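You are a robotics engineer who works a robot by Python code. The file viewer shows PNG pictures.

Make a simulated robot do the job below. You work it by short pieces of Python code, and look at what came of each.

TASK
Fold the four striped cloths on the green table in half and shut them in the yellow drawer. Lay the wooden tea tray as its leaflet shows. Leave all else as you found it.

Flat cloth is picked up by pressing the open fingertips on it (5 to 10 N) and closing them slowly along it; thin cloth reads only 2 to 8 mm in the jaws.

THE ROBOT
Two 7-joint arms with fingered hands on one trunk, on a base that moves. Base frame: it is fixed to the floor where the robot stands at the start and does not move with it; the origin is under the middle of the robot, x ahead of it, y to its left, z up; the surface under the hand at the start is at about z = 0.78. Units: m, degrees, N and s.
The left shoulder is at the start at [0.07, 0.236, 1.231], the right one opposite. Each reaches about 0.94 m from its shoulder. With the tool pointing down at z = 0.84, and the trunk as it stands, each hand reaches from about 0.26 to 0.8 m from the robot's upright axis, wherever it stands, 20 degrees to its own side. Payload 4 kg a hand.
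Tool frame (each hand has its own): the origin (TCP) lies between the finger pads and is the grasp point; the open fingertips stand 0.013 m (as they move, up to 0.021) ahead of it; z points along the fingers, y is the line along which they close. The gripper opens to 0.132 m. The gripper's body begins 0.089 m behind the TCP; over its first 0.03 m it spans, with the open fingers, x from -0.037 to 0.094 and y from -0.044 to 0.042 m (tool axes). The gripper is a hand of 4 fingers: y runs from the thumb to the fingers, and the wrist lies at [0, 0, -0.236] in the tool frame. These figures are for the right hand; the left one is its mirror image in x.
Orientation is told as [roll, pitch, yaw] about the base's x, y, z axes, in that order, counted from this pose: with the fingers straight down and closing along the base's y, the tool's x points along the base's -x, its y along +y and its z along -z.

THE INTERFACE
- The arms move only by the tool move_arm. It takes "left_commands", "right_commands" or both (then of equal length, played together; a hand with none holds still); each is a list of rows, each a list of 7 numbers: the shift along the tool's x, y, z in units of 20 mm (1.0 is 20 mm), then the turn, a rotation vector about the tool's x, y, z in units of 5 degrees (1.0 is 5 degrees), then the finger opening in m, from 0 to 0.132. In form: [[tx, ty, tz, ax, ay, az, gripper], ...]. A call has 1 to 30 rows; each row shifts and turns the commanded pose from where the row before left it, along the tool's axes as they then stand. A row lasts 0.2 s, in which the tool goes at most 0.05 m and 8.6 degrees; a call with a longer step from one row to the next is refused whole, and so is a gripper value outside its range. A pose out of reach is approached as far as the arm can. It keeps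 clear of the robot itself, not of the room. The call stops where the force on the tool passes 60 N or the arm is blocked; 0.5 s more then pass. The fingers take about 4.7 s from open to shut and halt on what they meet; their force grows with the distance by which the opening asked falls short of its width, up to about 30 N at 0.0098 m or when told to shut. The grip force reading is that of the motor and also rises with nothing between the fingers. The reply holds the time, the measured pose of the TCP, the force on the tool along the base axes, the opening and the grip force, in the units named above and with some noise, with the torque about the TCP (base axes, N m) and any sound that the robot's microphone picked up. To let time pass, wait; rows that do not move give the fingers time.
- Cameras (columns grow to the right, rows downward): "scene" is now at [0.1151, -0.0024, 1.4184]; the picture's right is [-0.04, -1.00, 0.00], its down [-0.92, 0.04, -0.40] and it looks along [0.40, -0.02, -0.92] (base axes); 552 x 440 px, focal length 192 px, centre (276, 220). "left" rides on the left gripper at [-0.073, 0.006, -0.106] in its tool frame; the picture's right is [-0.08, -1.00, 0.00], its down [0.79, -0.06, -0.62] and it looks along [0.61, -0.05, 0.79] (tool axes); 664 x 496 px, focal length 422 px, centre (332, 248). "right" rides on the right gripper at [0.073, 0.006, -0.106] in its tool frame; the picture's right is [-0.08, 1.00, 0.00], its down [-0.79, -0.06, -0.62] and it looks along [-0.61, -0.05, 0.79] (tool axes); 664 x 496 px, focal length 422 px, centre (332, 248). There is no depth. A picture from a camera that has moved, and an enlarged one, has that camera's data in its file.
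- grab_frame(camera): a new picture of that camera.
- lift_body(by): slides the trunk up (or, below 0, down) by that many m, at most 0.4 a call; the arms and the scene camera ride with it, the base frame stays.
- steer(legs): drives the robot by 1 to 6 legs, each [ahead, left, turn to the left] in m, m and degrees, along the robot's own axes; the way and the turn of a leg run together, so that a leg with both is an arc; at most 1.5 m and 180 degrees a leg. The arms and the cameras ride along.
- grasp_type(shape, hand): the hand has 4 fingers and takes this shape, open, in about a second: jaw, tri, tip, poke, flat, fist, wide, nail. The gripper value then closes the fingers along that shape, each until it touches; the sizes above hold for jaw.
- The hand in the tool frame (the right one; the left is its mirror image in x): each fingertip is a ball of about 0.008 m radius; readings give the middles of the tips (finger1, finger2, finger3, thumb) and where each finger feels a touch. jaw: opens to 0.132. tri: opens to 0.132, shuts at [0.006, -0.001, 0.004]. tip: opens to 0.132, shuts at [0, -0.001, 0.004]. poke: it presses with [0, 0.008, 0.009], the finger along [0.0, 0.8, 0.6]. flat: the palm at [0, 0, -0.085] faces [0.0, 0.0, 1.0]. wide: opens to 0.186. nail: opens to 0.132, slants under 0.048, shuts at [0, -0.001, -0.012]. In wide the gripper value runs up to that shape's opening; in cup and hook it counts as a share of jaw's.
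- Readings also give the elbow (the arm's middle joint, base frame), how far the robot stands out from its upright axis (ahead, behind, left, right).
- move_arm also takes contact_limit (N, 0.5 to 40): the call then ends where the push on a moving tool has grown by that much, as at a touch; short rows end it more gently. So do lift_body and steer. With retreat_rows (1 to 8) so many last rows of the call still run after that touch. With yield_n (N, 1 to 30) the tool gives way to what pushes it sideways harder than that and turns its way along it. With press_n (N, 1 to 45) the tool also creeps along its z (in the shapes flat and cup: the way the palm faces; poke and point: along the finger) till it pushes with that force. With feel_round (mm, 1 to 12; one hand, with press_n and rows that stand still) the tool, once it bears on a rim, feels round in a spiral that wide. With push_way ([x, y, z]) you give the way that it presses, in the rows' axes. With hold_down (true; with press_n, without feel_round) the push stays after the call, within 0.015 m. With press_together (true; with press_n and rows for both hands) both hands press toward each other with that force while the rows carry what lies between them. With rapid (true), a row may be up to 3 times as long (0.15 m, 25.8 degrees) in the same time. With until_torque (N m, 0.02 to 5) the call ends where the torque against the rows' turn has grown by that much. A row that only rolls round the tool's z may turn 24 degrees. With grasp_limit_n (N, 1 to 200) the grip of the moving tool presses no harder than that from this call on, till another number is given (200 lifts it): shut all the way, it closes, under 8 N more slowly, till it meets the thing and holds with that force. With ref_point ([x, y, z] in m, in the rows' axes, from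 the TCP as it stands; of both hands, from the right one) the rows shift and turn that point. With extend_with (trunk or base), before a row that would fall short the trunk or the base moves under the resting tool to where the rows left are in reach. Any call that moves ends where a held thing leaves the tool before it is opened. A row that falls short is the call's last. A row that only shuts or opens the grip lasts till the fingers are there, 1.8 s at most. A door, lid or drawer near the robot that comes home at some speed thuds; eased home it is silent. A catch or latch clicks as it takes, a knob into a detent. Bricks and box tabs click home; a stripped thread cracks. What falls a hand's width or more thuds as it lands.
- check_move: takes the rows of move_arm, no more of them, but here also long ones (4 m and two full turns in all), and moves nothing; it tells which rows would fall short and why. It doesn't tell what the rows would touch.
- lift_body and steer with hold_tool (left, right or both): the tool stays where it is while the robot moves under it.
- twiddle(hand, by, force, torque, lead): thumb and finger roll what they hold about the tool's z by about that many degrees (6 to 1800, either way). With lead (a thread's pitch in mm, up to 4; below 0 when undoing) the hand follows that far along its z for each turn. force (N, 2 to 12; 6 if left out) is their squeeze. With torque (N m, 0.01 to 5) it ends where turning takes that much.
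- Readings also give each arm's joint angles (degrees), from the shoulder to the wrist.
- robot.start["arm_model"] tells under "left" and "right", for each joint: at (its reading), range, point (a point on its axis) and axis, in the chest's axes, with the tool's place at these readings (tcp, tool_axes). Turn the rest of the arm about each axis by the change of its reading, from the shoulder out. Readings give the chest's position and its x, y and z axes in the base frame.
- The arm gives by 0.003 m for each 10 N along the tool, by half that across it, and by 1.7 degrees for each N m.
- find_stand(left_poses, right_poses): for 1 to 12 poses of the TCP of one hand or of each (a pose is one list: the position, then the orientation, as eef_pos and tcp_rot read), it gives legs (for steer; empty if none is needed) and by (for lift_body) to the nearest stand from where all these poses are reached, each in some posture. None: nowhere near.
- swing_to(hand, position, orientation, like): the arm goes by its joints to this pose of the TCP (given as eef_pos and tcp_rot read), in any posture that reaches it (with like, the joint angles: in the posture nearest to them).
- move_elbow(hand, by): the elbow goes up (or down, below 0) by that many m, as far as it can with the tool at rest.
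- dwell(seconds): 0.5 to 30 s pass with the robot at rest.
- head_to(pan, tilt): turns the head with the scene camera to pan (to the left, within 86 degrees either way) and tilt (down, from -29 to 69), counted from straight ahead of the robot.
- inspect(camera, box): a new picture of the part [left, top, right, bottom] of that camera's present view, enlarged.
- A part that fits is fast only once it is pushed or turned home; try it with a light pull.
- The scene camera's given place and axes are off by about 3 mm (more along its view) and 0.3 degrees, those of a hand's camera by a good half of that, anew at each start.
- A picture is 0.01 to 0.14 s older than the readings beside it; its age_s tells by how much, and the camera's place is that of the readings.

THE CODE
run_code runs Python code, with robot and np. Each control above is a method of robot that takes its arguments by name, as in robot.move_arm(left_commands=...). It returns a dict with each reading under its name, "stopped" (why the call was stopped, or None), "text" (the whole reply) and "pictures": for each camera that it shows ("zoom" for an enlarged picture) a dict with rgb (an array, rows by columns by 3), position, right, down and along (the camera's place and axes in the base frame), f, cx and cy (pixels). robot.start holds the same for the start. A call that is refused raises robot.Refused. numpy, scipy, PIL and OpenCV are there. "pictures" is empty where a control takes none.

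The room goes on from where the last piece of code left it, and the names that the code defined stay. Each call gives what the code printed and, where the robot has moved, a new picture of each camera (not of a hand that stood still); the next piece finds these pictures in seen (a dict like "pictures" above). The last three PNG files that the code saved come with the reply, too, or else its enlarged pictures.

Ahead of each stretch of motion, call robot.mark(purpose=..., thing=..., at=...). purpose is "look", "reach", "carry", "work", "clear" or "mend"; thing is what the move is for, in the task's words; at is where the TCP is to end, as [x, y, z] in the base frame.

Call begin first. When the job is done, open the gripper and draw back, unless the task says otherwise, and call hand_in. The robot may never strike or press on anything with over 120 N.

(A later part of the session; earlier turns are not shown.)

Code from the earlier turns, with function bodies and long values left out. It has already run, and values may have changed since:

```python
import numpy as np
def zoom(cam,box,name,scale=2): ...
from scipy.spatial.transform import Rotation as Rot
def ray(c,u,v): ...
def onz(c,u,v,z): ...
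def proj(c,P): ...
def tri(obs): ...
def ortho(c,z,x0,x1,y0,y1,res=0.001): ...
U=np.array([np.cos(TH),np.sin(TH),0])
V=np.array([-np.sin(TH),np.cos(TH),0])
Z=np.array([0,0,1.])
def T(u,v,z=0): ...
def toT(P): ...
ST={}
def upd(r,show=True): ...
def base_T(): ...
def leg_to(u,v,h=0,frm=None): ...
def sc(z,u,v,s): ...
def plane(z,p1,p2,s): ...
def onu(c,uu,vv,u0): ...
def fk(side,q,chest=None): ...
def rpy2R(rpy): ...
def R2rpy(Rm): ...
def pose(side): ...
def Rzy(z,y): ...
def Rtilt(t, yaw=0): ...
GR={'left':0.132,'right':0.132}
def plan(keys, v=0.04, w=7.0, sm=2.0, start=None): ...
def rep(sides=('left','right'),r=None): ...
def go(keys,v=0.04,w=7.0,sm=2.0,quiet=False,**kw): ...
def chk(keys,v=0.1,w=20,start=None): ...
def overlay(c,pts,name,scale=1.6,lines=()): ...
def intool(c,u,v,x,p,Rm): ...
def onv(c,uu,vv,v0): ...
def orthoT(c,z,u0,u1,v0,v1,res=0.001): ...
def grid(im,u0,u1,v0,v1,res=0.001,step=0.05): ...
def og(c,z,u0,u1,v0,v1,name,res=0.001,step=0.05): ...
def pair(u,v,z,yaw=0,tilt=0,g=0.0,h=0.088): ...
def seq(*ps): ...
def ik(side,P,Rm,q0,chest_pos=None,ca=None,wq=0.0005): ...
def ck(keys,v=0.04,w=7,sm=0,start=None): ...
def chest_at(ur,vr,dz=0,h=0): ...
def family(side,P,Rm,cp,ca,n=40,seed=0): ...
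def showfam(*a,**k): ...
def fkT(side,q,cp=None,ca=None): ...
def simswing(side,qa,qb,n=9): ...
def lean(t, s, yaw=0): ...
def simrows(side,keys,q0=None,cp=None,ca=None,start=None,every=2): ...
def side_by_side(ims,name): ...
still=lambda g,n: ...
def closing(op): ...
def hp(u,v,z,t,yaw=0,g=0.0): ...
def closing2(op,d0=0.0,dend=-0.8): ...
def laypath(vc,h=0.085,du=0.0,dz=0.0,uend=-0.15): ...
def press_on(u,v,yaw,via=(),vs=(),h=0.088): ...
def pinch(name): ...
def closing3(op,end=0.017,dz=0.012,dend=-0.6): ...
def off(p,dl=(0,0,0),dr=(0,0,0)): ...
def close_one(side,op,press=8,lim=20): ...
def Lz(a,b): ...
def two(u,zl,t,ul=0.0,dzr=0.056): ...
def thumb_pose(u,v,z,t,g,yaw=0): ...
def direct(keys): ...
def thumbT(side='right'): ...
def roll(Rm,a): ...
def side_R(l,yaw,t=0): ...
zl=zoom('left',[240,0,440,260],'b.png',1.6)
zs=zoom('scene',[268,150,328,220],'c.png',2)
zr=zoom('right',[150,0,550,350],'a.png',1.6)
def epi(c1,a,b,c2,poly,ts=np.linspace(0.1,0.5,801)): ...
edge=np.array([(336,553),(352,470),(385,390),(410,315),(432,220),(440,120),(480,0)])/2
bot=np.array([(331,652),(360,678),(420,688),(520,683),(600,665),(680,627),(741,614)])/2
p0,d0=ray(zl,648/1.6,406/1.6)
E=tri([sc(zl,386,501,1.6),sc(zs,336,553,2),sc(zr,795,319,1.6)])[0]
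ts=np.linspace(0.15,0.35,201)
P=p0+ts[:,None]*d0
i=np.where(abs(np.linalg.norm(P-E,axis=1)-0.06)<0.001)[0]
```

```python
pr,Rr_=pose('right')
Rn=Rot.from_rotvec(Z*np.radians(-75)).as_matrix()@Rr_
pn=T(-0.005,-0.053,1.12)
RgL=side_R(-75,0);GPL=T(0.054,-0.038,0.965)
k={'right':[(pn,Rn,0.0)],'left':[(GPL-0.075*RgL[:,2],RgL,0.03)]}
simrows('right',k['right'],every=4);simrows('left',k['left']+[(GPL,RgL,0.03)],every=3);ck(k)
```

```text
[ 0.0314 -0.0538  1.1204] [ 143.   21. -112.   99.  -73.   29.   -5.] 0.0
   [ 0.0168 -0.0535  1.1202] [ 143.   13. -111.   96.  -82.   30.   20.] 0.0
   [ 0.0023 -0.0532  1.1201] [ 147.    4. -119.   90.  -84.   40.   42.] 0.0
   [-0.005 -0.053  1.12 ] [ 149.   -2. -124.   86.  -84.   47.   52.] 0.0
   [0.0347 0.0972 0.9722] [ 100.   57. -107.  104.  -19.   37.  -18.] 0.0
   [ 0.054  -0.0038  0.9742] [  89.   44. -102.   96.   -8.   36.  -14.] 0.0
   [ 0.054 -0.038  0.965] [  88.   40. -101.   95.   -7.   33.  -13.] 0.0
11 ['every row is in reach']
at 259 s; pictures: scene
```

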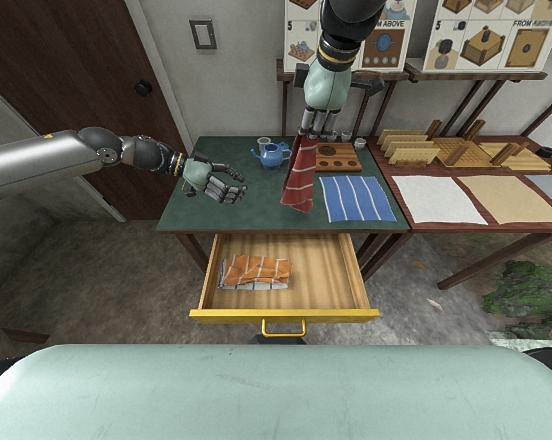

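```python
import inspect as _i
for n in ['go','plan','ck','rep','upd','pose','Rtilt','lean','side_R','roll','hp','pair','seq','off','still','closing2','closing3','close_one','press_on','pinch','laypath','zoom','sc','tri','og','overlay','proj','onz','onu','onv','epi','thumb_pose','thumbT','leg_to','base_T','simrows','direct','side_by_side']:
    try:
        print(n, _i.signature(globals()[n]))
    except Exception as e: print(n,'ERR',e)
from PIL import Image
for c in ['scene','left','right']:
    r=robot.grab_frame(camera=c)
    Image.fromarray(r['pictures'][c]['rgb']).save(f'/tmp/now_{c}.png')
```

```text
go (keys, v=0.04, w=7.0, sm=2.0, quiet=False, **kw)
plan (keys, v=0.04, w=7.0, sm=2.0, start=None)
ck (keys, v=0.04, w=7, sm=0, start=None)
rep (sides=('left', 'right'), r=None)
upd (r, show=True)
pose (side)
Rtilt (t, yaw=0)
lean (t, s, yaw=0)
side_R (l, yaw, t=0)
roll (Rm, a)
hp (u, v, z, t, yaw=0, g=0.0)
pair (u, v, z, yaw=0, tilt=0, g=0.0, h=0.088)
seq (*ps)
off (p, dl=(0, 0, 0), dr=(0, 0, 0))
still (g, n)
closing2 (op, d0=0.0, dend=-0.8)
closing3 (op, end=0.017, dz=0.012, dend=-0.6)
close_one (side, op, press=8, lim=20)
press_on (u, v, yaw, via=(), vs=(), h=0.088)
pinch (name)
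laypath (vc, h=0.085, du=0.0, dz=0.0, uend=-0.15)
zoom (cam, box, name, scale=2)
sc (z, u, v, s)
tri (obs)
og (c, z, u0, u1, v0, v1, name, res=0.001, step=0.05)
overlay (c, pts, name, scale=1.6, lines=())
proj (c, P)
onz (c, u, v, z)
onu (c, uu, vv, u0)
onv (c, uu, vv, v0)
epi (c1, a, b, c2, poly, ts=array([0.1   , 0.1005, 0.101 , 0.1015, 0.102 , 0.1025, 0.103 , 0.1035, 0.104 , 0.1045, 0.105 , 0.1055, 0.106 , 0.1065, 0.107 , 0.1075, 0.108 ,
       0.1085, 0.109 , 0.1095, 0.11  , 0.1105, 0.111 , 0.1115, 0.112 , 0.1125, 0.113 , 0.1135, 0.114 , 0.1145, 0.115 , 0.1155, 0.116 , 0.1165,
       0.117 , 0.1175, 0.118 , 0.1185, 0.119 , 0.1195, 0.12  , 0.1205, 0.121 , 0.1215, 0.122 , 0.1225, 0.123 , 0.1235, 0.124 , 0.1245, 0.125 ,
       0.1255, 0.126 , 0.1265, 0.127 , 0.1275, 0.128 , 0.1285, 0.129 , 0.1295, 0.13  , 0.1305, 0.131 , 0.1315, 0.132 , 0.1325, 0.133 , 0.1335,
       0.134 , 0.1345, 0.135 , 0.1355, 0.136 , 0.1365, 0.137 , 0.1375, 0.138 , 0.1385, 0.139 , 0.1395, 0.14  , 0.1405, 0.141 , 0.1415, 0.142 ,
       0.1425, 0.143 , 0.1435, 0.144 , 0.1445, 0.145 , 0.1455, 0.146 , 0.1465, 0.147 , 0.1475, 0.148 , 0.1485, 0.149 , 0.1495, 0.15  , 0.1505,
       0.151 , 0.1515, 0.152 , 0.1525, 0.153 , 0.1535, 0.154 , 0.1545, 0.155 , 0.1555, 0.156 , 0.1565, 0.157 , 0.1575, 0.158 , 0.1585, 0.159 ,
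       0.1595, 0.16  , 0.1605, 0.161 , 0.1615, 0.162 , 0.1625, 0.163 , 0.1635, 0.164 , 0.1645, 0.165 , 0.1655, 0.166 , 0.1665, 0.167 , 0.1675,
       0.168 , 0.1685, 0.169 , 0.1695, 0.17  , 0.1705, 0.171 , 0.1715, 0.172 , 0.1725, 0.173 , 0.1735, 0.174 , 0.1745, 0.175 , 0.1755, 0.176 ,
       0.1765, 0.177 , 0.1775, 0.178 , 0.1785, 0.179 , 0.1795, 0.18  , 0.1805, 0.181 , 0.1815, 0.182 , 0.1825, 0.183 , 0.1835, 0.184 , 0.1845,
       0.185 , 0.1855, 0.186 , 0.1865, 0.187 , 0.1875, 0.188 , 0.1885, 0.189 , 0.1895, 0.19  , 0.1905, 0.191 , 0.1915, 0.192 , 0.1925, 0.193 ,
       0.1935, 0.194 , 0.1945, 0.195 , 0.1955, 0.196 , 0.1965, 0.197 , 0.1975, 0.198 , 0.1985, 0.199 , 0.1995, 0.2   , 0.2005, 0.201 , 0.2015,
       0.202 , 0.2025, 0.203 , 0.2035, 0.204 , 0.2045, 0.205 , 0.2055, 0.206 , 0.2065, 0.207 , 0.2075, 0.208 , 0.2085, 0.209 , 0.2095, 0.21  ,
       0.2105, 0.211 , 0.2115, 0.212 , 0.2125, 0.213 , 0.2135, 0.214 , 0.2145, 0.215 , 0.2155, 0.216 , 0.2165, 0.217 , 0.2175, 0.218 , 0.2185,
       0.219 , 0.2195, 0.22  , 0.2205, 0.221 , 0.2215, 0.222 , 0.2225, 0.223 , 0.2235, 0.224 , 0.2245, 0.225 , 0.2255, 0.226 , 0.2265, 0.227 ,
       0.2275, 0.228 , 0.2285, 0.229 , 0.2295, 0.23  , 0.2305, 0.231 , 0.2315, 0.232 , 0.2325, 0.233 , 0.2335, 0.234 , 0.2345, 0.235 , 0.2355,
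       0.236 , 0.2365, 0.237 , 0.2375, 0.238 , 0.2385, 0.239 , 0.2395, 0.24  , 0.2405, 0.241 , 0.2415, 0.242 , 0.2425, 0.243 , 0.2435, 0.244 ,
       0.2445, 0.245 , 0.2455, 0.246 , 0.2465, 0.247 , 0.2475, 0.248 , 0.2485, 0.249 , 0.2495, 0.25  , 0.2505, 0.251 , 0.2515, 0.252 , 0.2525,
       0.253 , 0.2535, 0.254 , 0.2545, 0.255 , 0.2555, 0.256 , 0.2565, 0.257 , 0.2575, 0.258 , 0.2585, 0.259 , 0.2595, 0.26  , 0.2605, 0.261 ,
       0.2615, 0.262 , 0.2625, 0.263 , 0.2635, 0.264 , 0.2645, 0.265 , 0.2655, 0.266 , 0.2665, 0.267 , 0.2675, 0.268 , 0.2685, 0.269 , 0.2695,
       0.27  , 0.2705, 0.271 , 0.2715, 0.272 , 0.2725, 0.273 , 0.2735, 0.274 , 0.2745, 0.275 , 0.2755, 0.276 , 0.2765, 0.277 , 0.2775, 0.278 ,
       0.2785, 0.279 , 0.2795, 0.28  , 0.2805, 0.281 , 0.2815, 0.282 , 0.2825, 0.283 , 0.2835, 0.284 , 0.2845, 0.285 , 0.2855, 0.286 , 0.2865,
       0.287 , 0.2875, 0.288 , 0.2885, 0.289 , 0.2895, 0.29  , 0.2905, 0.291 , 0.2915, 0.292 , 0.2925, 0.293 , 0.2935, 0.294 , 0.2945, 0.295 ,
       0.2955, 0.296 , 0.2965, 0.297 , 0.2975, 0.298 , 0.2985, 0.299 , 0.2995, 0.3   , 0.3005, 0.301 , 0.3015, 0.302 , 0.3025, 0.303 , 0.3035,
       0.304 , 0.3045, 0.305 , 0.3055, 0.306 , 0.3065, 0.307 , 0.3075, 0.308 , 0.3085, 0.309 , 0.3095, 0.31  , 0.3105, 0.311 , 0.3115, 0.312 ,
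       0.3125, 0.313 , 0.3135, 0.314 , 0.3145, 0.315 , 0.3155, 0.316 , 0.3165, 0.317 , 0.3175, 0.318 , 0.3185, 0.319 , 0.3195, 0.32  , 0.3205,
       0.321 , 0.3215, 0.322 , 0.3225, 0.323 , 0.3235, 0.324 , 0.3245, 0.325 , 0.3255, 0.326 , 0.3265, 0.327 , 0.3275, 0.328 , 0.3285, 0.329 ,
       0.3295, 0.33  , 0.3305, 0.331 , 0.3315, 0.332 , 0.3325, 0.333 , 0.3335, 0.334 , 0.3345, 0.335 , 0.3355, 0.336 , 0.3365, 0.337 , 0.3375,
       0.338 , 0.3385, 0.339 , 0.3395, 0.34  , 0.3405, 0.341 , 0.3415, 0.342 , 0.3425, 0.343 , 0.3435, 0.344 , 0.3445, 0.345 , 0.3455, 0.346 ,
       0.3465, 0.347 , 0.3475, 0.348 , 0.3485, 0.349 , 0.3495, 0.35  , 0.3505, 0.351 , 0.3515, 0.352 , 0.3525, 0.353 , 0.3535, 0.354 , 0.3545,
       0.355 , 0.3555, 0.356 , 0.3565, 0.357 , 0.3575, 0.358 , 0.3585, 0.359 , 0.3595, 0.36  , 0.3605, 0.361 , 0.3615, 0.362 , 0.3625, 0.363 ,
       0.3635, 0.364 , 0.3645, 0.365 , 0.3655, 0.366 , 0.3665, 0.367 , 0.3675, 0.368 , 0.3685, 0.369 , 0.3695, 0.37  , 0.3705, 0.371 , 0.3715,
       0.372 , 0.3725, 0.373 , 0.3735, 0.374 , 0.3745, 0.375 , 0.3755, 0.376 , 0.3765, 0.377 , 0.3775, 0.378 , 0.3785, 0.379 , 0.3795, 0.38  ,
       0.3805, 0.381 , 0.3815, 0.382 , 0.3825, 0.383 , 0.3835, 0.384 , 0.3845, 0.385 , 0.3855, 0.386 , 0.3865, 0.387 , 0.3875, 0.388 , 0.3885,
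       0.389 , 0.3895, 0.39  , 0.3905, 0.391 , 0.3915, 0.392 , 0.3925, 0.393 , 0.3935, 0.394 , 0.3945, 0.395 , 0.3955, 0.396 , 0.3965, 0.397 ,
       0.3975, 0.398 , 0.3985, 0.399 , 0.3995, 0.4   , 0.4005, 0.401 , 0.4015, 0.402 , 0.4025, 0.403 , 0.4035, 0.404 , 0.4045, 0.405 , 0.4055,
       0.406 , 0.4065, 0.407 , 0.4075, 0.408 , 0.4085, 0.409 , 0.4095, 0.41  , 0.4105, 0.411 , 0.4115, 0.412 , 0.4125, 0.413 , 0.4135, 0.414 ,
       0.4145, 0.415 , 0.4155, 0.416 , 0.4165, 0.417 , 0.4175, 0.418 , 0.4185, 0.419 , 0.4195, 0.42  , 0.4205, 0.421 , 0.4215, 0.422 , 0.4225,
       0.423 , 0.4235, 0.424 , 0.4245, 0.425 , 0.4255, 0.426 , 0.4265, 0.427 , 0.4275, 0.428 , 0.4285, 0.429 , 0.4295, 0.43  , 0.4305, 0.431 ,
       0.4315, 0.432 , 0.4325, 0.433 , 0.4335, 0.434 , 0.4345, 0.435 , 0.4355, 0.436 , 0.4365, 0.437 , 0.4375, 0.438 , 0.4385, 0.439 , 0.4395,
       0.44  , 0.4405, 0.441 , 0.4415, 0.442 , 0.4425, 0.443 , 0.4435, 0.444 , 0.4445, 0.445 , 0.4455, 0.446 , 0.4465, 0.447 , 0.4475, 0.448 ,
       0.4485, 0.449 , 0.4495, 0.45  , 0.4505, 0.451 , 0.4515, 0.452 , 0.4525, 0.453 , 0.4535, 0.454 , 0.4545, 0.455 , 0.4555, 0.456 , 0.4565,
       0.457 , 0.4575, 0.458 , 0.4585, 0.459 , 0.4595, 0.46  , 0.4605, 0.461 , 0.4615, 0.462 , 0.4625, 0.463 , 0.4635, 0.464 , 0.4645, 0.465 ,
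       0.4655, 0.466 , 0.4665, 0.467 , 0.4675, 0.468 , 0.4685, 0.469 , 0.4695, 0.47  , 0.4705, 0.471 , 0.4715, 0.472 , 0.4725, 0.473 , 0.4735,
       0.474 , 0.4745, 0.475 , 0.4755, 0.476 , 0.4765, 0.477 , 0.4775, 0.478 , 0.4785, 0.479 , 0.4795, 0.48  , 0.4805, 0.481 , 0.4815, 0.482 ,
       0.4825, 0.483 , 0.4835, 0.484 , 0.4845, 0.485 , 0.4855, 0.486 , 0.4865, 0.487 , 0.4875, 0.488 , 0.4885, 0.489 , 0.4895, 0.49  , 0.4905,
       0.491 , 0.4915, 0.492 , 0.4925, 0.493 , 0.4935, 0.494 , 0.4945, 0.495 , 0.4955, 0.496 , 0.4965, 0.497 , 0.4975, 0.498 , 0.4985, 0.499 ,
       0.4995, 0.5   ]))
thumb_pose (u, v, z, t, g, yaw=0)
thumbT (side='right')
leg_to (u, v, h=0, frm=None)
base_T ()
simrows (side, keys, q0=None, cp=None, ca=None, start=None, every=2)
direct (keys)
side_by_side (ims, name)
at 259 s; pictures: now_scene.png, now_left.png, now_right.png
```

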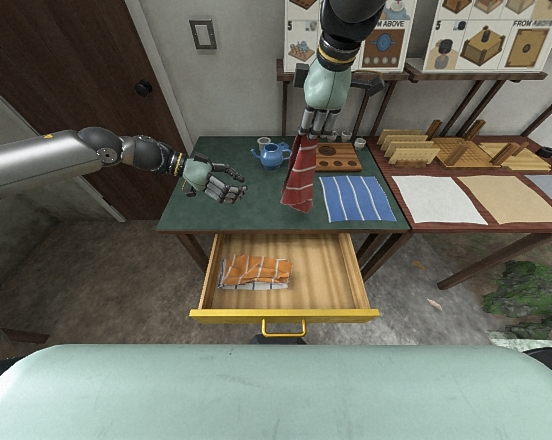

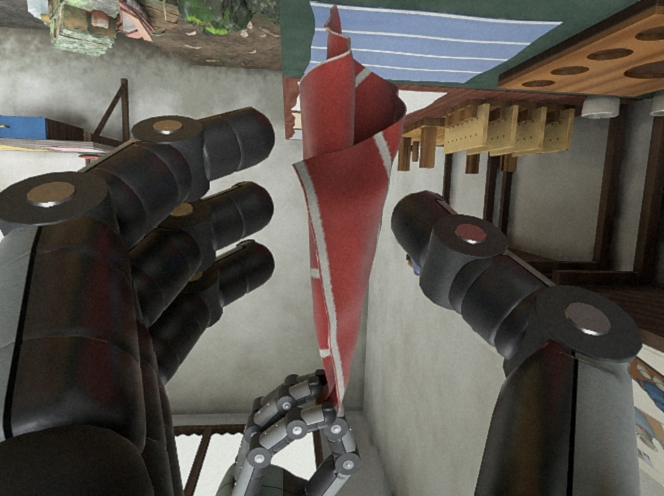

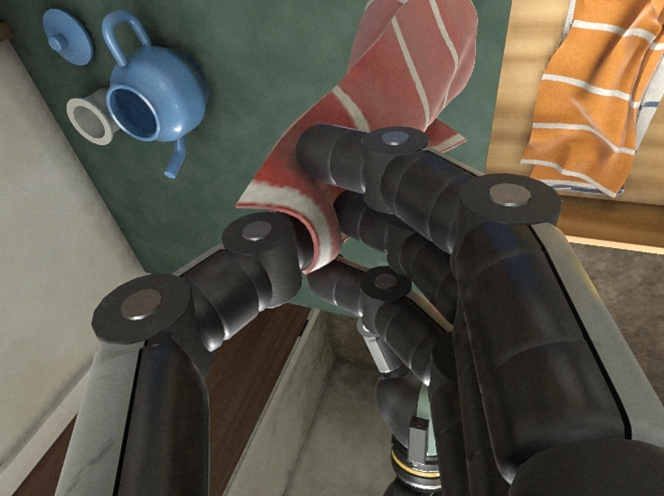

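```python
np.set_printoptions(precision=4,suppress=True,linewidth=160)
for s in k:
    for p,R_,g in k[s]:
        print(s,toT(p),g)
        print(np.array([[R_[:,i]@a for i in range(3)] for a in (U,V,Z)]))
for s in ('left','right'):
    p,R_=pose(s)[:2]
    print('now',s,toT(p)); print(np.array([[R_[:,i]@a for i in range(3)] for a in (U,V,Z)]))
def RT(R_): return np.array([[R_[:,i]@a for i in range(3)] for a in (U,V,Z)])
print('Rtilt(0)');print(RT(Rtilt(0)))
print('Rtilt(30)');print(RT(Rtilt(30)))
print('side_R(-75,0)');print(RT(side_R(-75,0)))
print('side_R(-60,0,5)');print(RT(side_R(-60,0,5)))
print(ck(k))
print(ST.keys())
```

```text
right [-0.005 -0.053  1.12 ] 0.0
[[-0.9601 -0.2194  0.1733]
 [-0.2645  0.9136 -0.3087]
 [-0.0906 -0.3422 -0.9352]]
left [0.054  0.0344 0.9844] 0.03
[[ 0.     -1.     -0.    ]
 [-0.2588 -0.     -0.9659]
 [ 0.9659  0.     -0.2588]]
now left [0.0245 0.1305 0.9657]
[[ 0.0035 -0.996   0.0897]
 [-0.5015 -0.0793 -0.8615]
 [ 0.8652 -0.042  -0.4998]]
now right [ 0.035  -0.0539  1.1204]
[[ 0.007  -0.9393  0.3431]
 [-0.9959  0.0246  0.0875]
 [-0.0906 -0.3422 -0.9352]]
Rtilt(0)
[[-0. -1.  0.]
 [-1. -0.  0.]
 [ 0.  0. -1.]]
Rtilt(30)
[[-0.    -0.866  0.5  ]
 [-1.    -0.    -0.   ]
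 [ 0.    -0.5   -0.866]]
side_R(-75,0)
[[ 0.     -1.     -0.    ]
 [-0.2588 -0.     -0.9659]
 [ 0.9659  0.     -0.2588]]
side_R(-60,0,5)
[[-0.     -0.9962  0.0872]
 [-0.5    -0.0755 -0.8627]
 [ 0.866  -0.0436 -0.4981]]
11 ['every row is in reach']
None
dict_keys(['stopped', 'clock', 'left_eef_pos', 'left_tcp_rot', 'left_ft_force', 'left_torque', 'left_width', 'left_finger_force', 'left_shape', 'left_fingertips', 'left_joint angles', 'left_elbow', 'right_eef_pos', 'right_tcp_rot', 'right_ft_force', 'right_torque', 'right_width', 'right_finger_force', 'right_shape', 'right_fingertips', 'right_joint angles', 'right_elbow', 'trunk travel left (down, up)', 'robot x, y, heading', 'stands out', 'chest position', 'chest axes', 'head pan, tilt', 'arm_model', "right joints allow a turn about the tool's z of", 'left_mean force', 'right_mean force', 'right_touch', "left joints allow a turn about the tool's z of", 'stopped in row 10 (right hand)', 'left_touch', 'stopped in row 4 (left hand)', 'stopped in row 6 (right hand)', 'stopped in row 11 (left hand)', 'the left forearm leant on something, up to 4 N', 'the left forearm leant on something, up to 6 N', 'stopped in row 8 (right hand)'])
at 259 s; pictures: scene
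```

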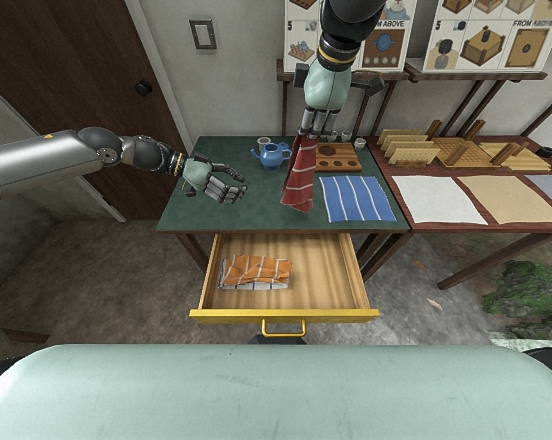

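```python
robot.mark(purpose='reach',thing='red striped cloth',at=list(k['left'][-1][0]))
r=go(k,v=0.03,w=6,sm=2)
upd(robot.dwell(seconds=0.5))
rep()
cl=robot.grab_frame(camera='left')['pictures']['left']
Image.fromarray(cl['rgb']).resize((1328,992),Image.LANCZOS).save('/tmp/cl.png')
zs=zoom('scene',[240,120,340,220],'/tmp/zs.png',1.5)
print(zs['rgb'].shape)
```

```text
| left joints allow a turn about the tool's z of: [180.0, -210.0]
  | right joints allow a turn about the tool's z of: [120.0, -240.0]
right T [-0.0055 -0.0542  1.1201] rpyT [-20.2  -5.   15.5] F [-0.4  0.  -0.5] w 0.0 gf 12.1 q [153.7, -3.3, -129.1, 89.6, -76.3, 51.1, 55.4] elb [-0.2828 -0.1672  1.432 ]
left T [0.0536 0.0344 0.984 ] rpyT [ 0.1 75.  89.8] F [ 2.2  3.  -2. ] w 0.0288 gf 0.1 q [91.4, 49.1, -102.4, 97.7, -8.9, 39.9, -14.0] elb [-0.2028  0.5015  1.1311]
t 262.6 base [-0.5239  0.0281  0.    ] chest z 1.1312
left T [0.0537 0.0346 0.9839] rpyT [ 0.1 75.  89.8] F [ 2.3  2.8 -2. ] w 0.0288 gf 0.0 q [91.4, 49.1, -102.4, 97.7, -8.9, 39.9, -14.1] elb [-0.2028  0.5015  1.1311]
right T [-0.0053 -0.0541  1.1194] rpyT [-20.2  -5.   15.5] F [-0.6 -0.1 -0.5] w 0.0 gf 12.1 q [153.6, -3.3, -129.1, 89.6, -76.2, 51.0, 55.4] elb [-0.2821 -0.1675  1.4318]
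t 263.1 base [-0.5239  0.0281  0.    ] chest z 1.1312
(440, 552, 3)
at 264 s; pictures: scene, right, left, cl.png, zs.png
```

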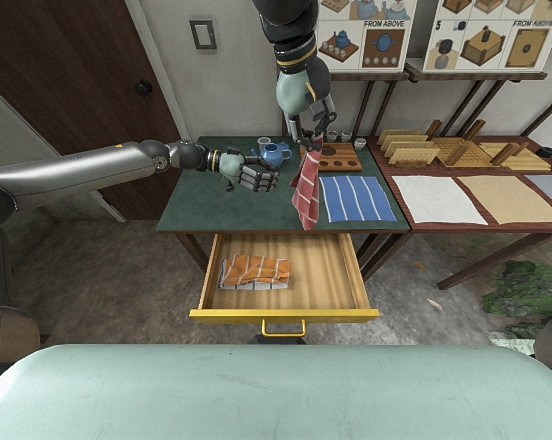

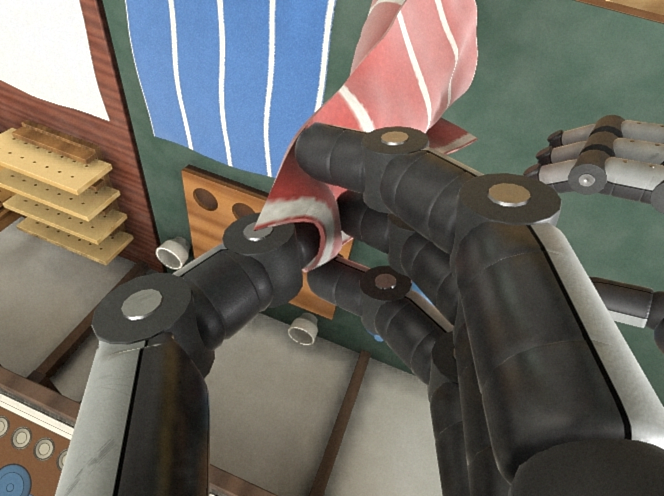

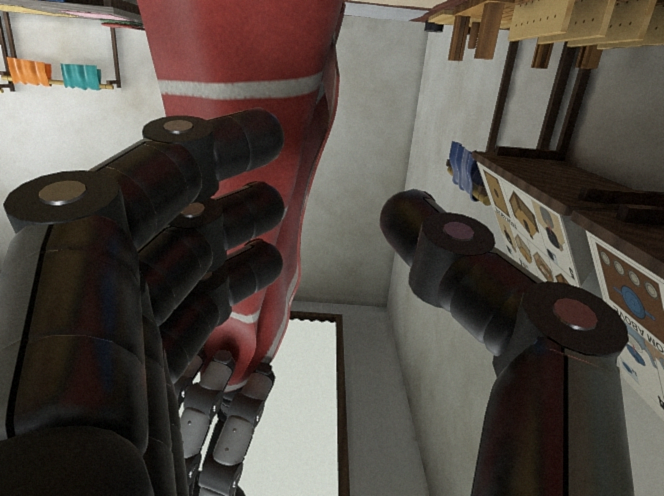

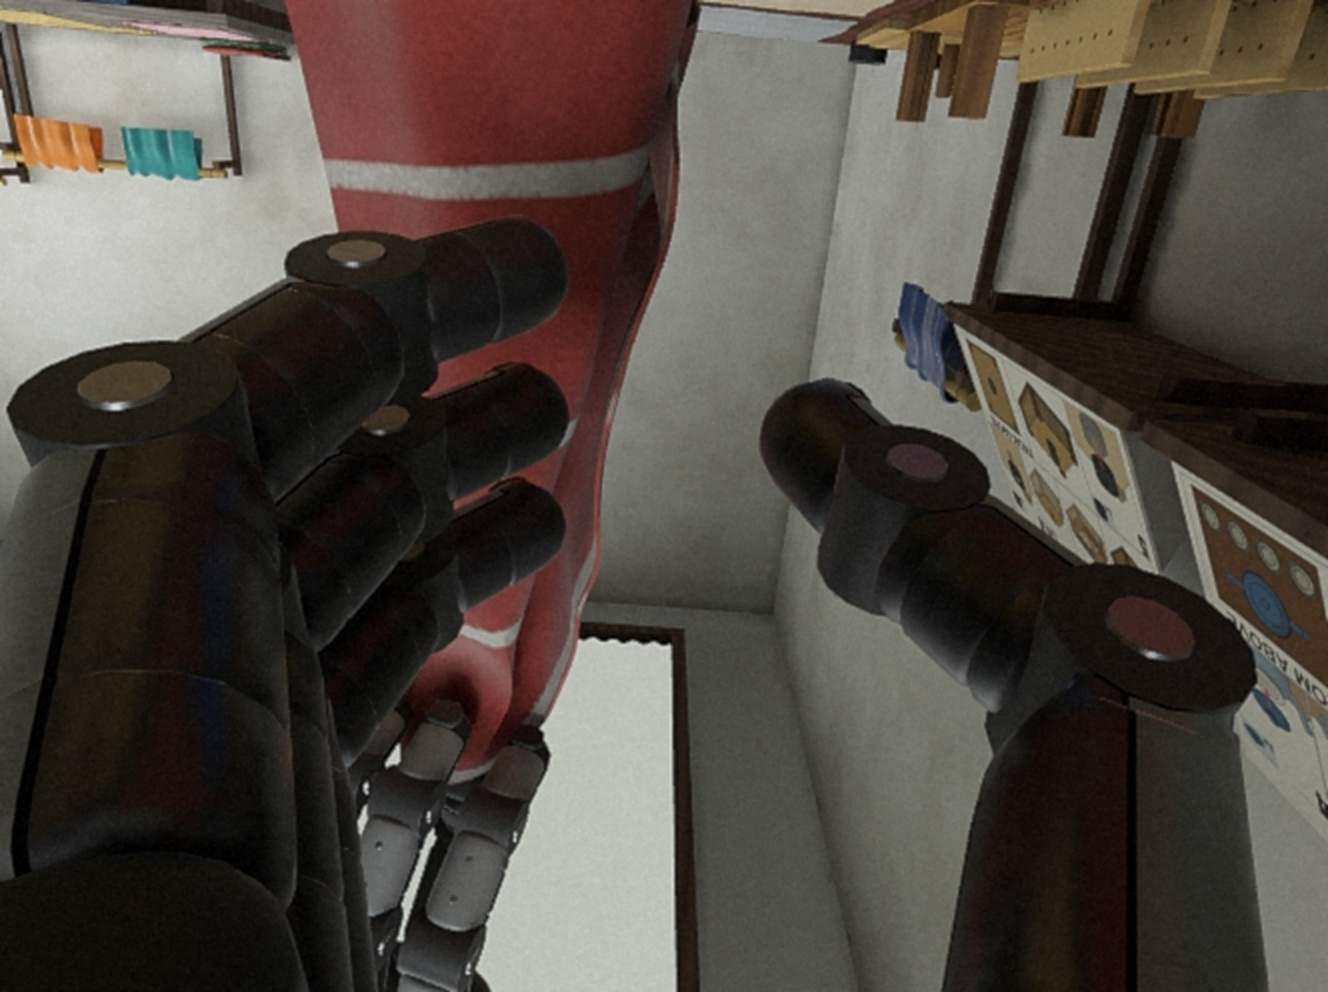

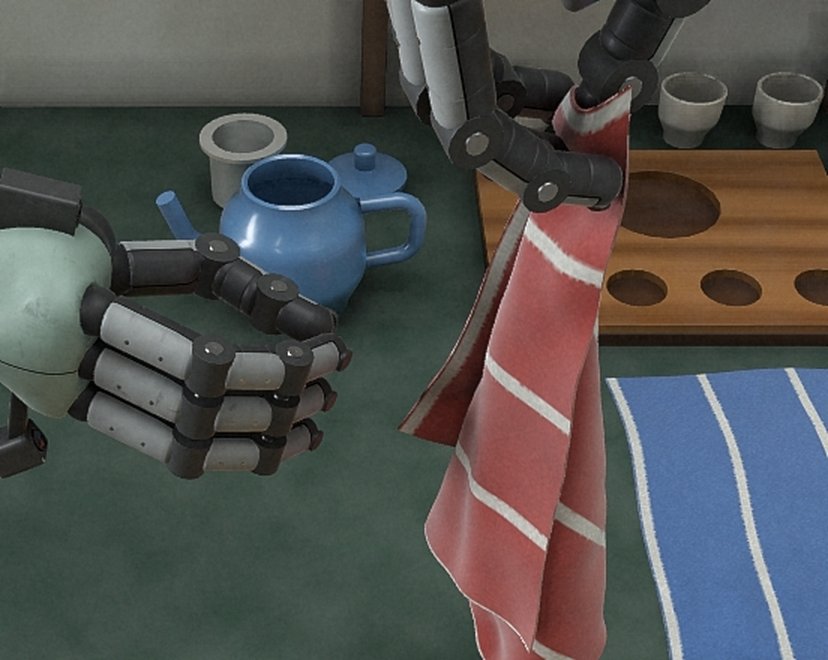

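```python
zr=zoom('right',[400,80,520,190],'/tmp/zr.png',1.5)
cr=robot.grab_frame(camera='right')['pictures']['right']
E,e=tri([sc(zs,399,430,1.5),(cr,476,141)]);print(toT(E),e)
# edge D-E as seen in the left cam
for a,b in [(697,5),(678,110),(672,200),(640,320),(605,440),(597,575),(545,720)]:
    p,d=ray(cl,a/2,b/2);print((a,b),[toT(p+d*t).round(3) for t in (0.1,0.15,0.2)])
print('E in left',proj(cl,E))
overlay(zs,[E],'/tmp/o.png',1.5)
```

```text
[ 0.0521 -0.0084  0.9386] [0.003106177494736603, 0.0031061774947365593]
(697, 5) [array([0.052, 0.058, 0.929]), array([0.054, 0.008, 0.923]), array([ 0.056, -0.042,  0.916])]
(678, 110) [array([0.051, 0.057, 0.939]), array([0.052, 0.007, 0.937]), array([ 0.054, -0.043,  0.936])]
(672, 200) [array([0.051, 0.057, 0.948]), array([0.052, 0.007, 0.951]), array([ 0.054, -0.043,  0.954])]
(640, 320) [array([0.048, 0.059, 0.961]), array([0.048, 0.01 , 0.971]), array([ 0.049, -0.039,  0.981])]
(605, 440) [array([0.045, 0.062, 0.975]), array([0.044, 0.015, 0.992]), array([ 0.042, -0.032,  1.008])]
(597, 575) [array([0.045, 0.069, 0.989]), array([0.044, 0.025, 1.013]), array([ 0.042, -0.019,  1.037])]
(545, 720) [array([0.04 , 0.078, 1.003]), array([0.037, 0.039, 1.034]), array([0.033, 0.   , 1.065])]
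E in left [336.6732  60.088 ]
at 265 s; pictures: zr.png, o.png
```

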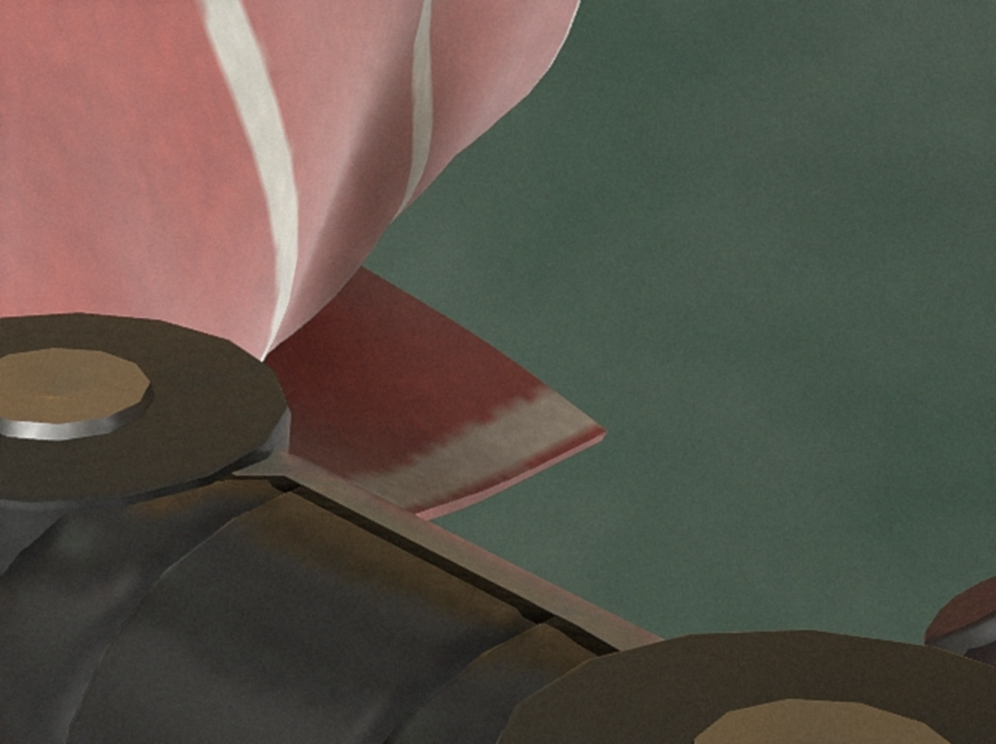

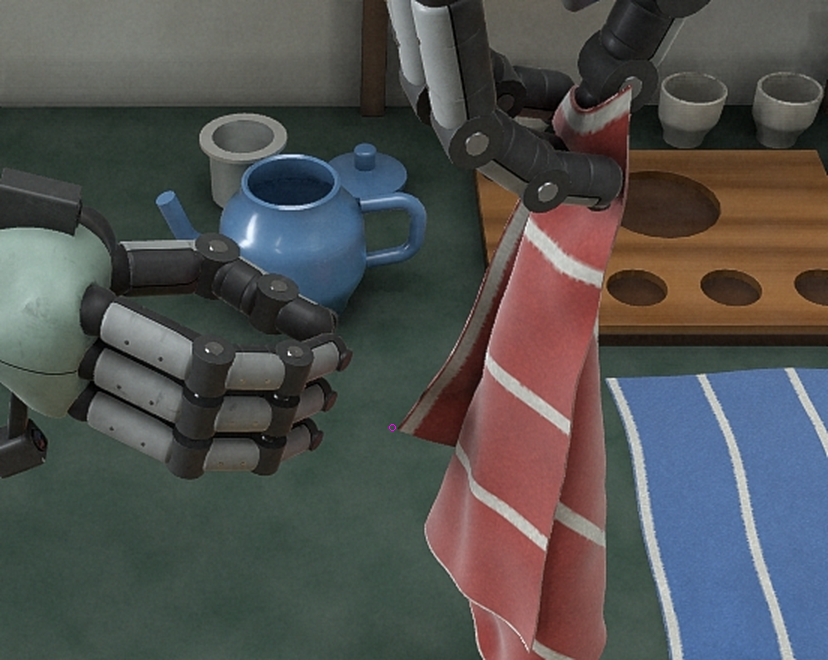

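```python
for a,b in [(399,430),(430,385),(455,345),(480,290),(520,205),(430,438),(456,446)]:
    p,d=ray(*sc(zs,a,b,1.5));t=(0.052-toT(p)[0])/(d@U);print((a,b),toT(p+d*t))
for a,b in [(606,434),(420,516),(362,267)]:
    p,d=ray(*sc(zr,a,b,1.5));t=(0.052-toT(p)[0])/(d@U);print('R',(a,b),toT(p+d*t))
# stripe on the near fold (second stripe, silhouettes)
print('fold: left-cam stripe ends')
for a,b in [(330,175),(645,165)]:
    p,d=ray(cl,a/2,b/2);print((a,b),[toT(p+d*t).round(3) for t in (0.14,0.16,0.18,0.2,0.22)])
for a,b in [(457,450),(468,488),(487,360),(425,535)]:
    p,d=ray(*sc(zs,a,b,1.5));print((a,b),[toT(p+d*(uu-toT(p)[0])/(d@U)).round(3) for uu in (-0.01,0.01,0.03)])
zl=zoom('left',[260,0,420,130],'/tmp/zl.png',1.5)
print(ST['left_fingertips'])
```

```text
(399, 430) [ 0.052  -0.0113  0.937 ]
(430, 385) [ 0.052  -0.0239  0.9637]
(455, 345) [ 0.052  -0.0332  0.9858]
(480, 290) [ 0.052  -0.0413  1.0141]
(520, 205) [ 0.052  -0.053   1.0536]
(430, 438) [ 0.052  -0.026   0.9321]
(456, 446) [ 0.052  -0.0387  0.9271]
R (606, 434) [ 0.052  -0.0053  0.9454]
R (420, 516) [ 0.052  -0.0204  0.9702]
R (362, 267) [ 0.052  -0.0333  0.9284]
fold: left-cam stripe ends
(330, 175) [array([0.002, 0.025, 0.95 ]), array([-0.005,  0.006,  0.952]), array([-0.011, -0.013,  0.953]), array([-0.018, -0.032,  0.954]), array([-0.024, -0.051,  0.955])]
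(645, 165) [array([0.048, 0.017, 0.946]), array([ 0.048, -0.003,  0.946]), array([ 0.047, -0.023,  0.947]), array([ 0.047, -0.043,  0.948]), array([ 0.047, -0.063,  0.948])]
(457, 450) [array([-0.01 , -0.03 ,  0.982]), array([ 0.01 , -0.033,  0.963]), array([ 0.03 , -0.036,  0.945])]
(468, 488) [array([-0.01 , -0.037,  0.96 ]), array([ 0.01 , -0.04 ,  0.941]), array([ 0.03 , -0.043,  0.921])]
(487, 360) [array([-0.01 , -0.038,  1.027]), array([ 0.01 , -0.041,  1.011]), array([ 0.03 , -0.044,  0.995])]
(425, 535) [array([-0.01 , -0.021,  0.932]), array([ 0.01 , -0.023,  0.911]), array([ 0.03 , -0.025,  0.89 ])]
[[-0.0231, 0.0228, 0.0046], [-0.0006, 0.0229, 0.0046], [0.0229, 0.0232, 0.0056], [-0.0004, -0.0238, 0.0036]]
at 265 s; pictures: zl.png
```

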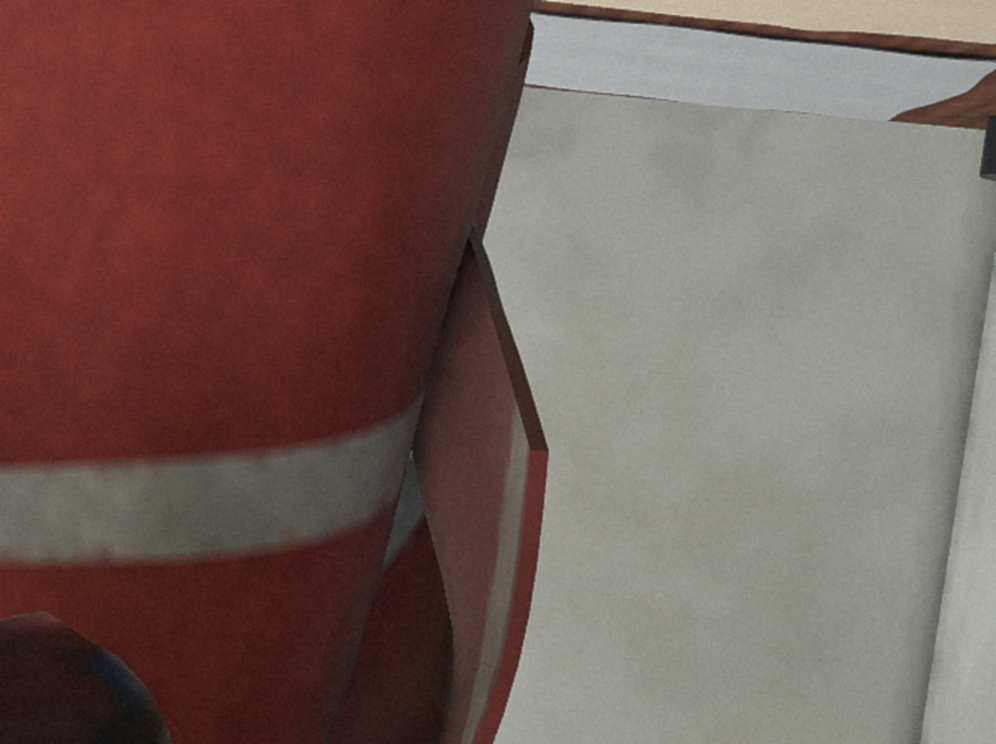

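```python
E,e=tri([sc(zs,399,430,1.5),sc(zl,538,450,1.5)]);print(toT(E),e)
E,e=tri([sc(zr,606,434,1.5),sc(zl,538,450,1.5)]);print(toT(E),e)
E,e=tri([sc(zs,399,430,1.5),sc(zr,606,434,1.5),sc(zl,538,450,1.5)]);print(toT(E),e)
p,d=ray(*sc(zl,475,232,1.5));print([toT(p+d*t).round(3) for t in (0.16,0.18,0.2,0.22)])
p,d=ray(*sc(zl,420,410,1.5));print([toT(p+d*t).round(3) for t in (0.16,0.18,0.2,0.22)])
```

```text
[ 0.0535 -0.011   0.9414] [0.004293012030391442, 0.004293012030391462]
[ 0.0548 -0.005   0.9437] [0.0015610232421932305, 0.0015610232421932706]
[ 0.0534 -0.008   0.9418] [0.005520411552140006, 0.003038335921157424, 0.003935697744139021]
[array([ 0.051, -0.003,  0.933]), array([ 0.052, -0.023,  0.932]), array([ 0.052, -0.043,  0.931]), array([ 0.052, -0.063,  0.929])]
[array([ 0.049, -0.003,  0.943]), array([ 0.049, -0.023,  0.943]), array([ 0.049, -0.043,  0.943]), array([ 0.049, -0.063,  0.943])]
at 265 s; pictures: none, as the robot has not moved
```

```python
GPL=T(0.064,-0.028,0.955)
robot.mark(purpose='reach',thing='red striped cloth',at=list(GPL))
k={'left':[(GPL-0.035*RgL[:,2],RgL,0.03),(GPL,RgL,0.03)]}
r=go(k,v=[0.02,0.012],sm=2)
cl=robot.grab_frame(camera='left')['pictures']['left']
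zs=zoom('scene',[250,130,330,210],'/tmp/zs.png',1.5)
zr=zoom('right',[380,60,580,220],'/tmp/zr.png',1.3)
```

```text
| left joints allow a turn about the tool's z of: [180.0, -220.0]
left T [ 0.0641 -0.028   0.9552] rpyT [ 0.4 75.1 90.5] F [ 2.3  2.9 -1.9] w 0.0288 gf 0.0 q [87.0, 40.4, -101.3, 93.5, -7.4, 34.3, -14.5] elb [-0.17    0.4605  1.111 ]
t 267.1 base [-0.5239  0.0281  0.    ] chest z 1.1312
at 267 s; pictures: scene, left, zs.png, zr.png
```

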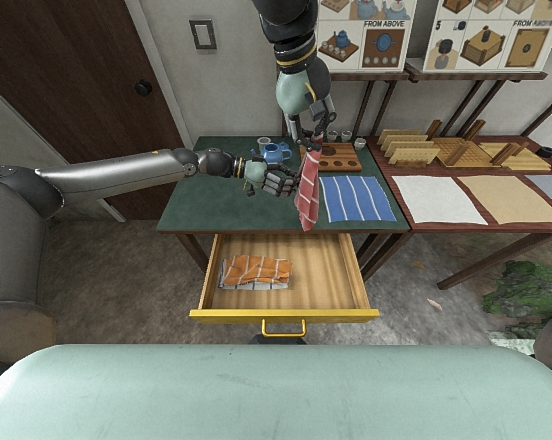

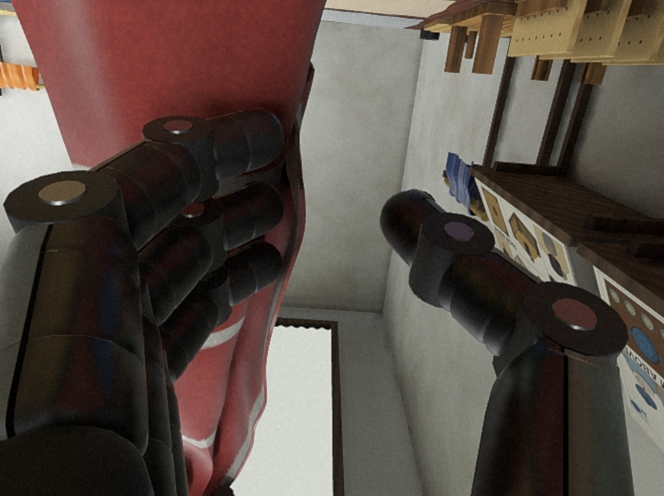

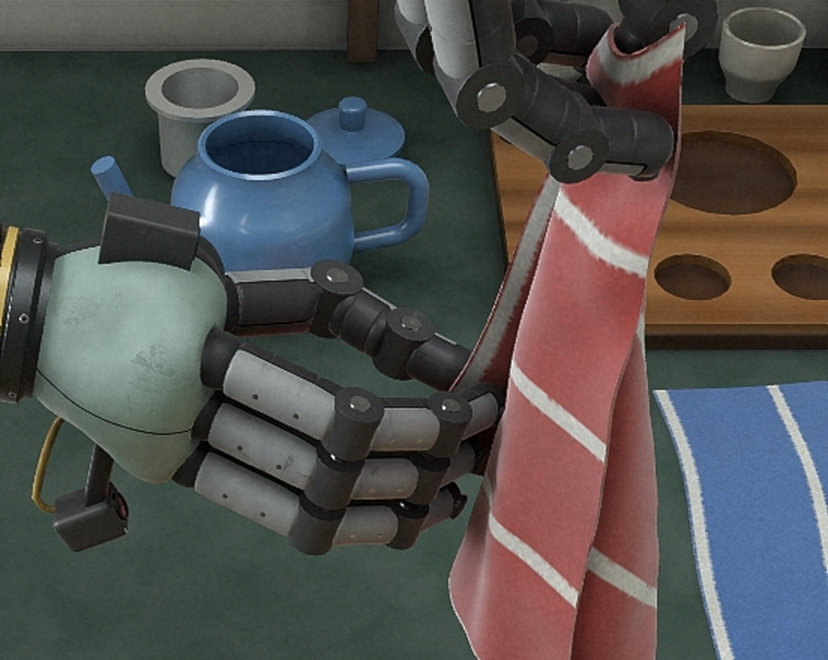

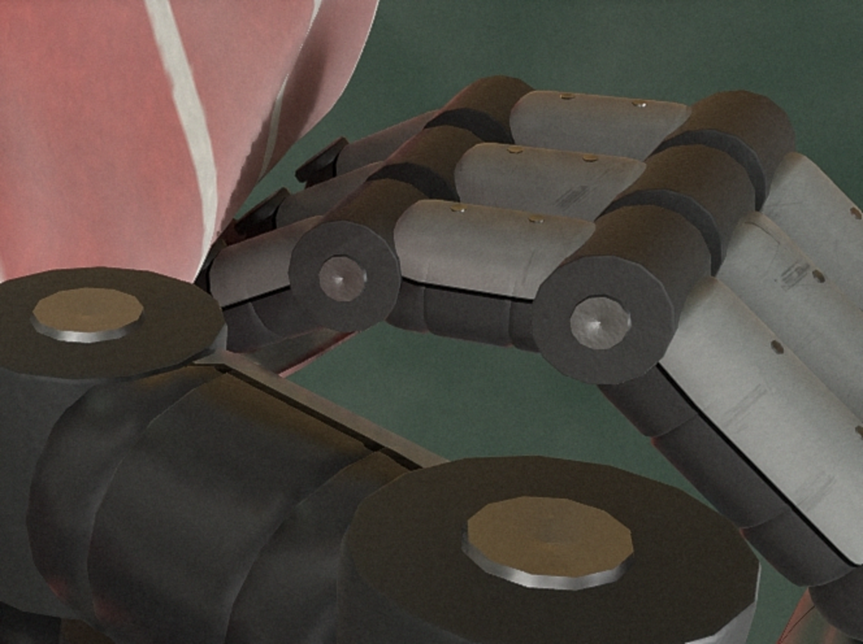

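```python
r=robot.inspect(camera='left',box=[210,90,430,300]);zl=r['pictures']['zoom']
a=zl['rgb'].astype(float)/255;Image.fromarray((a**0.55*255).astype('uint8')).resize((1162,868),Image.LANCZOS).save('/tmp/zl.png')
print(zl['rgb'].shape)
zs=zoom('scene',[280,165,310,195],'/tmp/zs.png',1.5)
```

```text
(496, 664, 3)
at 268 s; pictures: zl.png, zs.png
```

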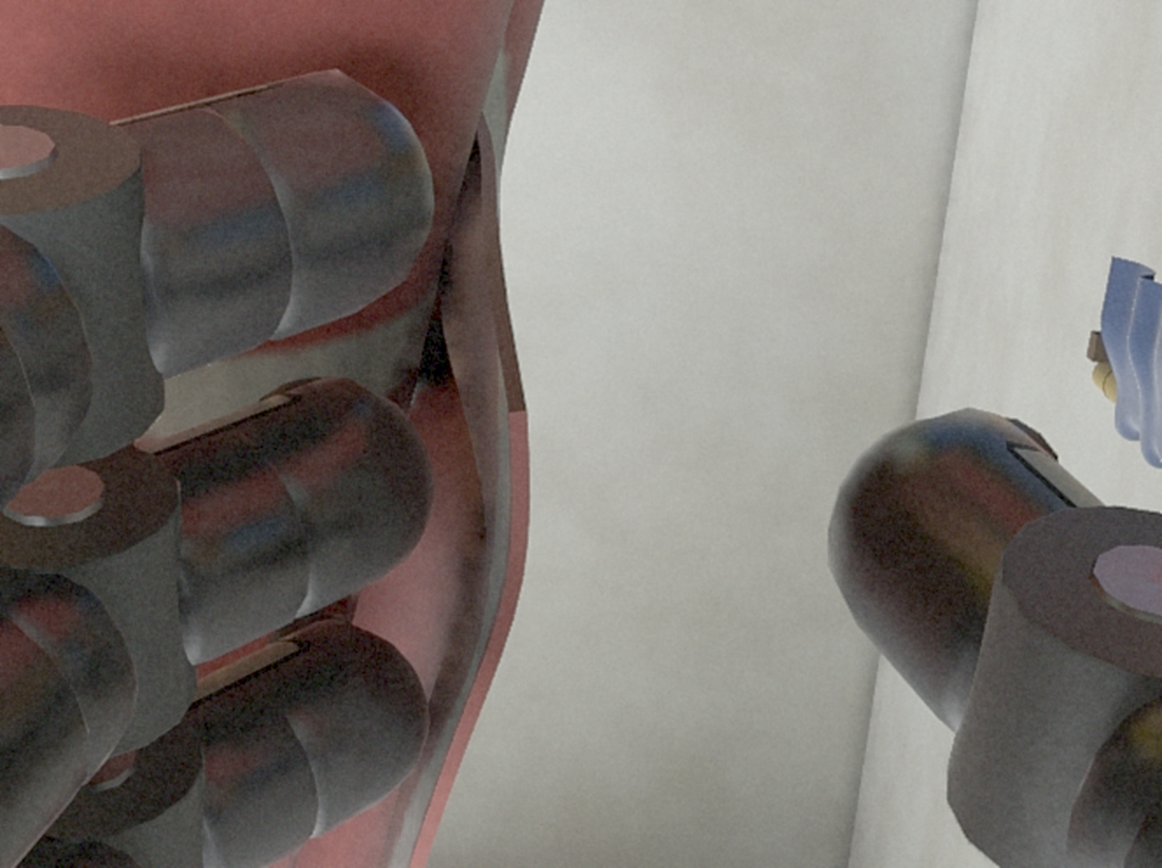

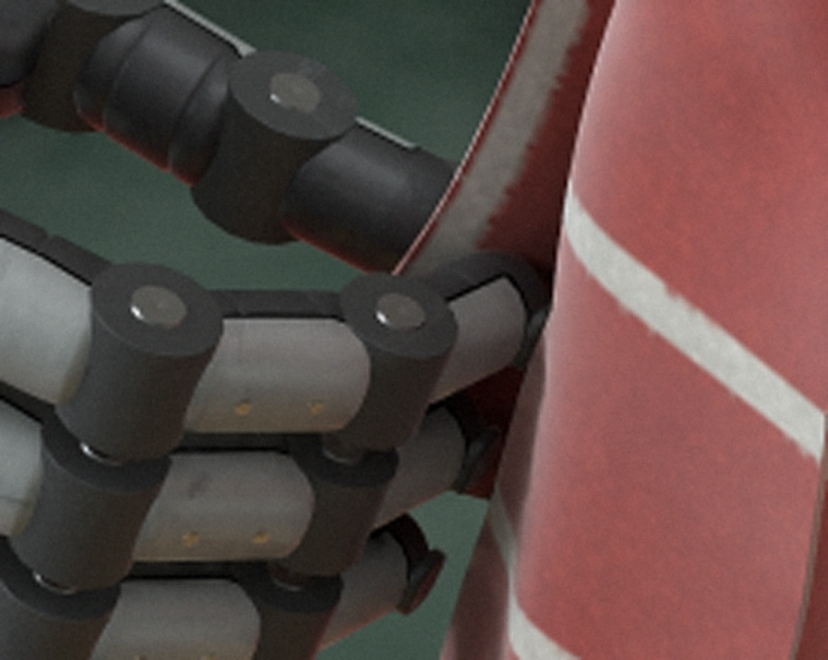

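```python
p,d=ray(*sc(zl,520,410,1.75));print([toT(p+d*t).round(4) for t in (0.09,0.1,0.11,0.12)])
robot.mark(purpose='reach',thing='red striped cloth',at=list(T(0.055,-0.029,0.957)))
pl,Rl=pose('left')
dv=Rl.T@(-0.009*U-0.001*V+0.002*Z)/0.02
gs=[0.025,0.02,0.015,0.010]
rows=[[*map(float,dv/len(gs)),0,0,0,g] for g in gs]+still(0.0,4)
r=upd(robot.move_arm(left_commands=rows,grasp_limit_n=12));GR['left']=0.0;rep(r=r)
print(ST['left_fingertips'])
r=robot.inspect(camera='left',box=[210,90,430,300]);zl=r['pictures']['zoom']
a=zl['rgb'].astype(float)/255;Image.fromarray((a**0.55*255).astype('uint8')).resize((1162,868),Image.LANCZOS).save('/tmp/zl.png')
zs=zoom('scene',[250,130,330,210],'/tmp/zs.png',1.5)
```

```text
[array([0.0559, 0.0077, 0.9363]), array([ 0.0557, -0.0019,  0.939 ]), array([ 0.0555, -0.0116,  0.9417]), array([ 0.0553, -0.0212,  0.9443])]
  | left joints allow a turn about the tool's z of: [180.0, -220.0]
left T [ 0.055  -0.0286  0.9572] rpyT [ 0.2 75.1 90.4] F [ 2.2  3.1 -1.6] w 0.0 gf 12.4 q [88.5, 41.2, -103.2, 95.9, -5.7, 33.0, -13.4] elb [-0.172   0.4643  1.1158]
right T [-0.0053 -0.0541  1.1192] rpyT [-20.2  -5.   15.5] F [-0.1  0.  -1.5] w 0.0 gf 12.2 q [153.7, -3.4, -129.2, 89.5, -76.3, 51.1, 55.3] elb [-0.2831 -0.1671  1.4309]
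t 270.7 base [-0.5239  0.0281  0.    ] chest z 1.1302
[[-0.0237, -0.0029, 0.002], [0.0, 0.01, 0.0077], [0.0229, -0.0032, 0.0038], [-0.0005, -0.0061, 0.0035]]
at 271 s; pictures: scene, left, zl.png, zs.png
```

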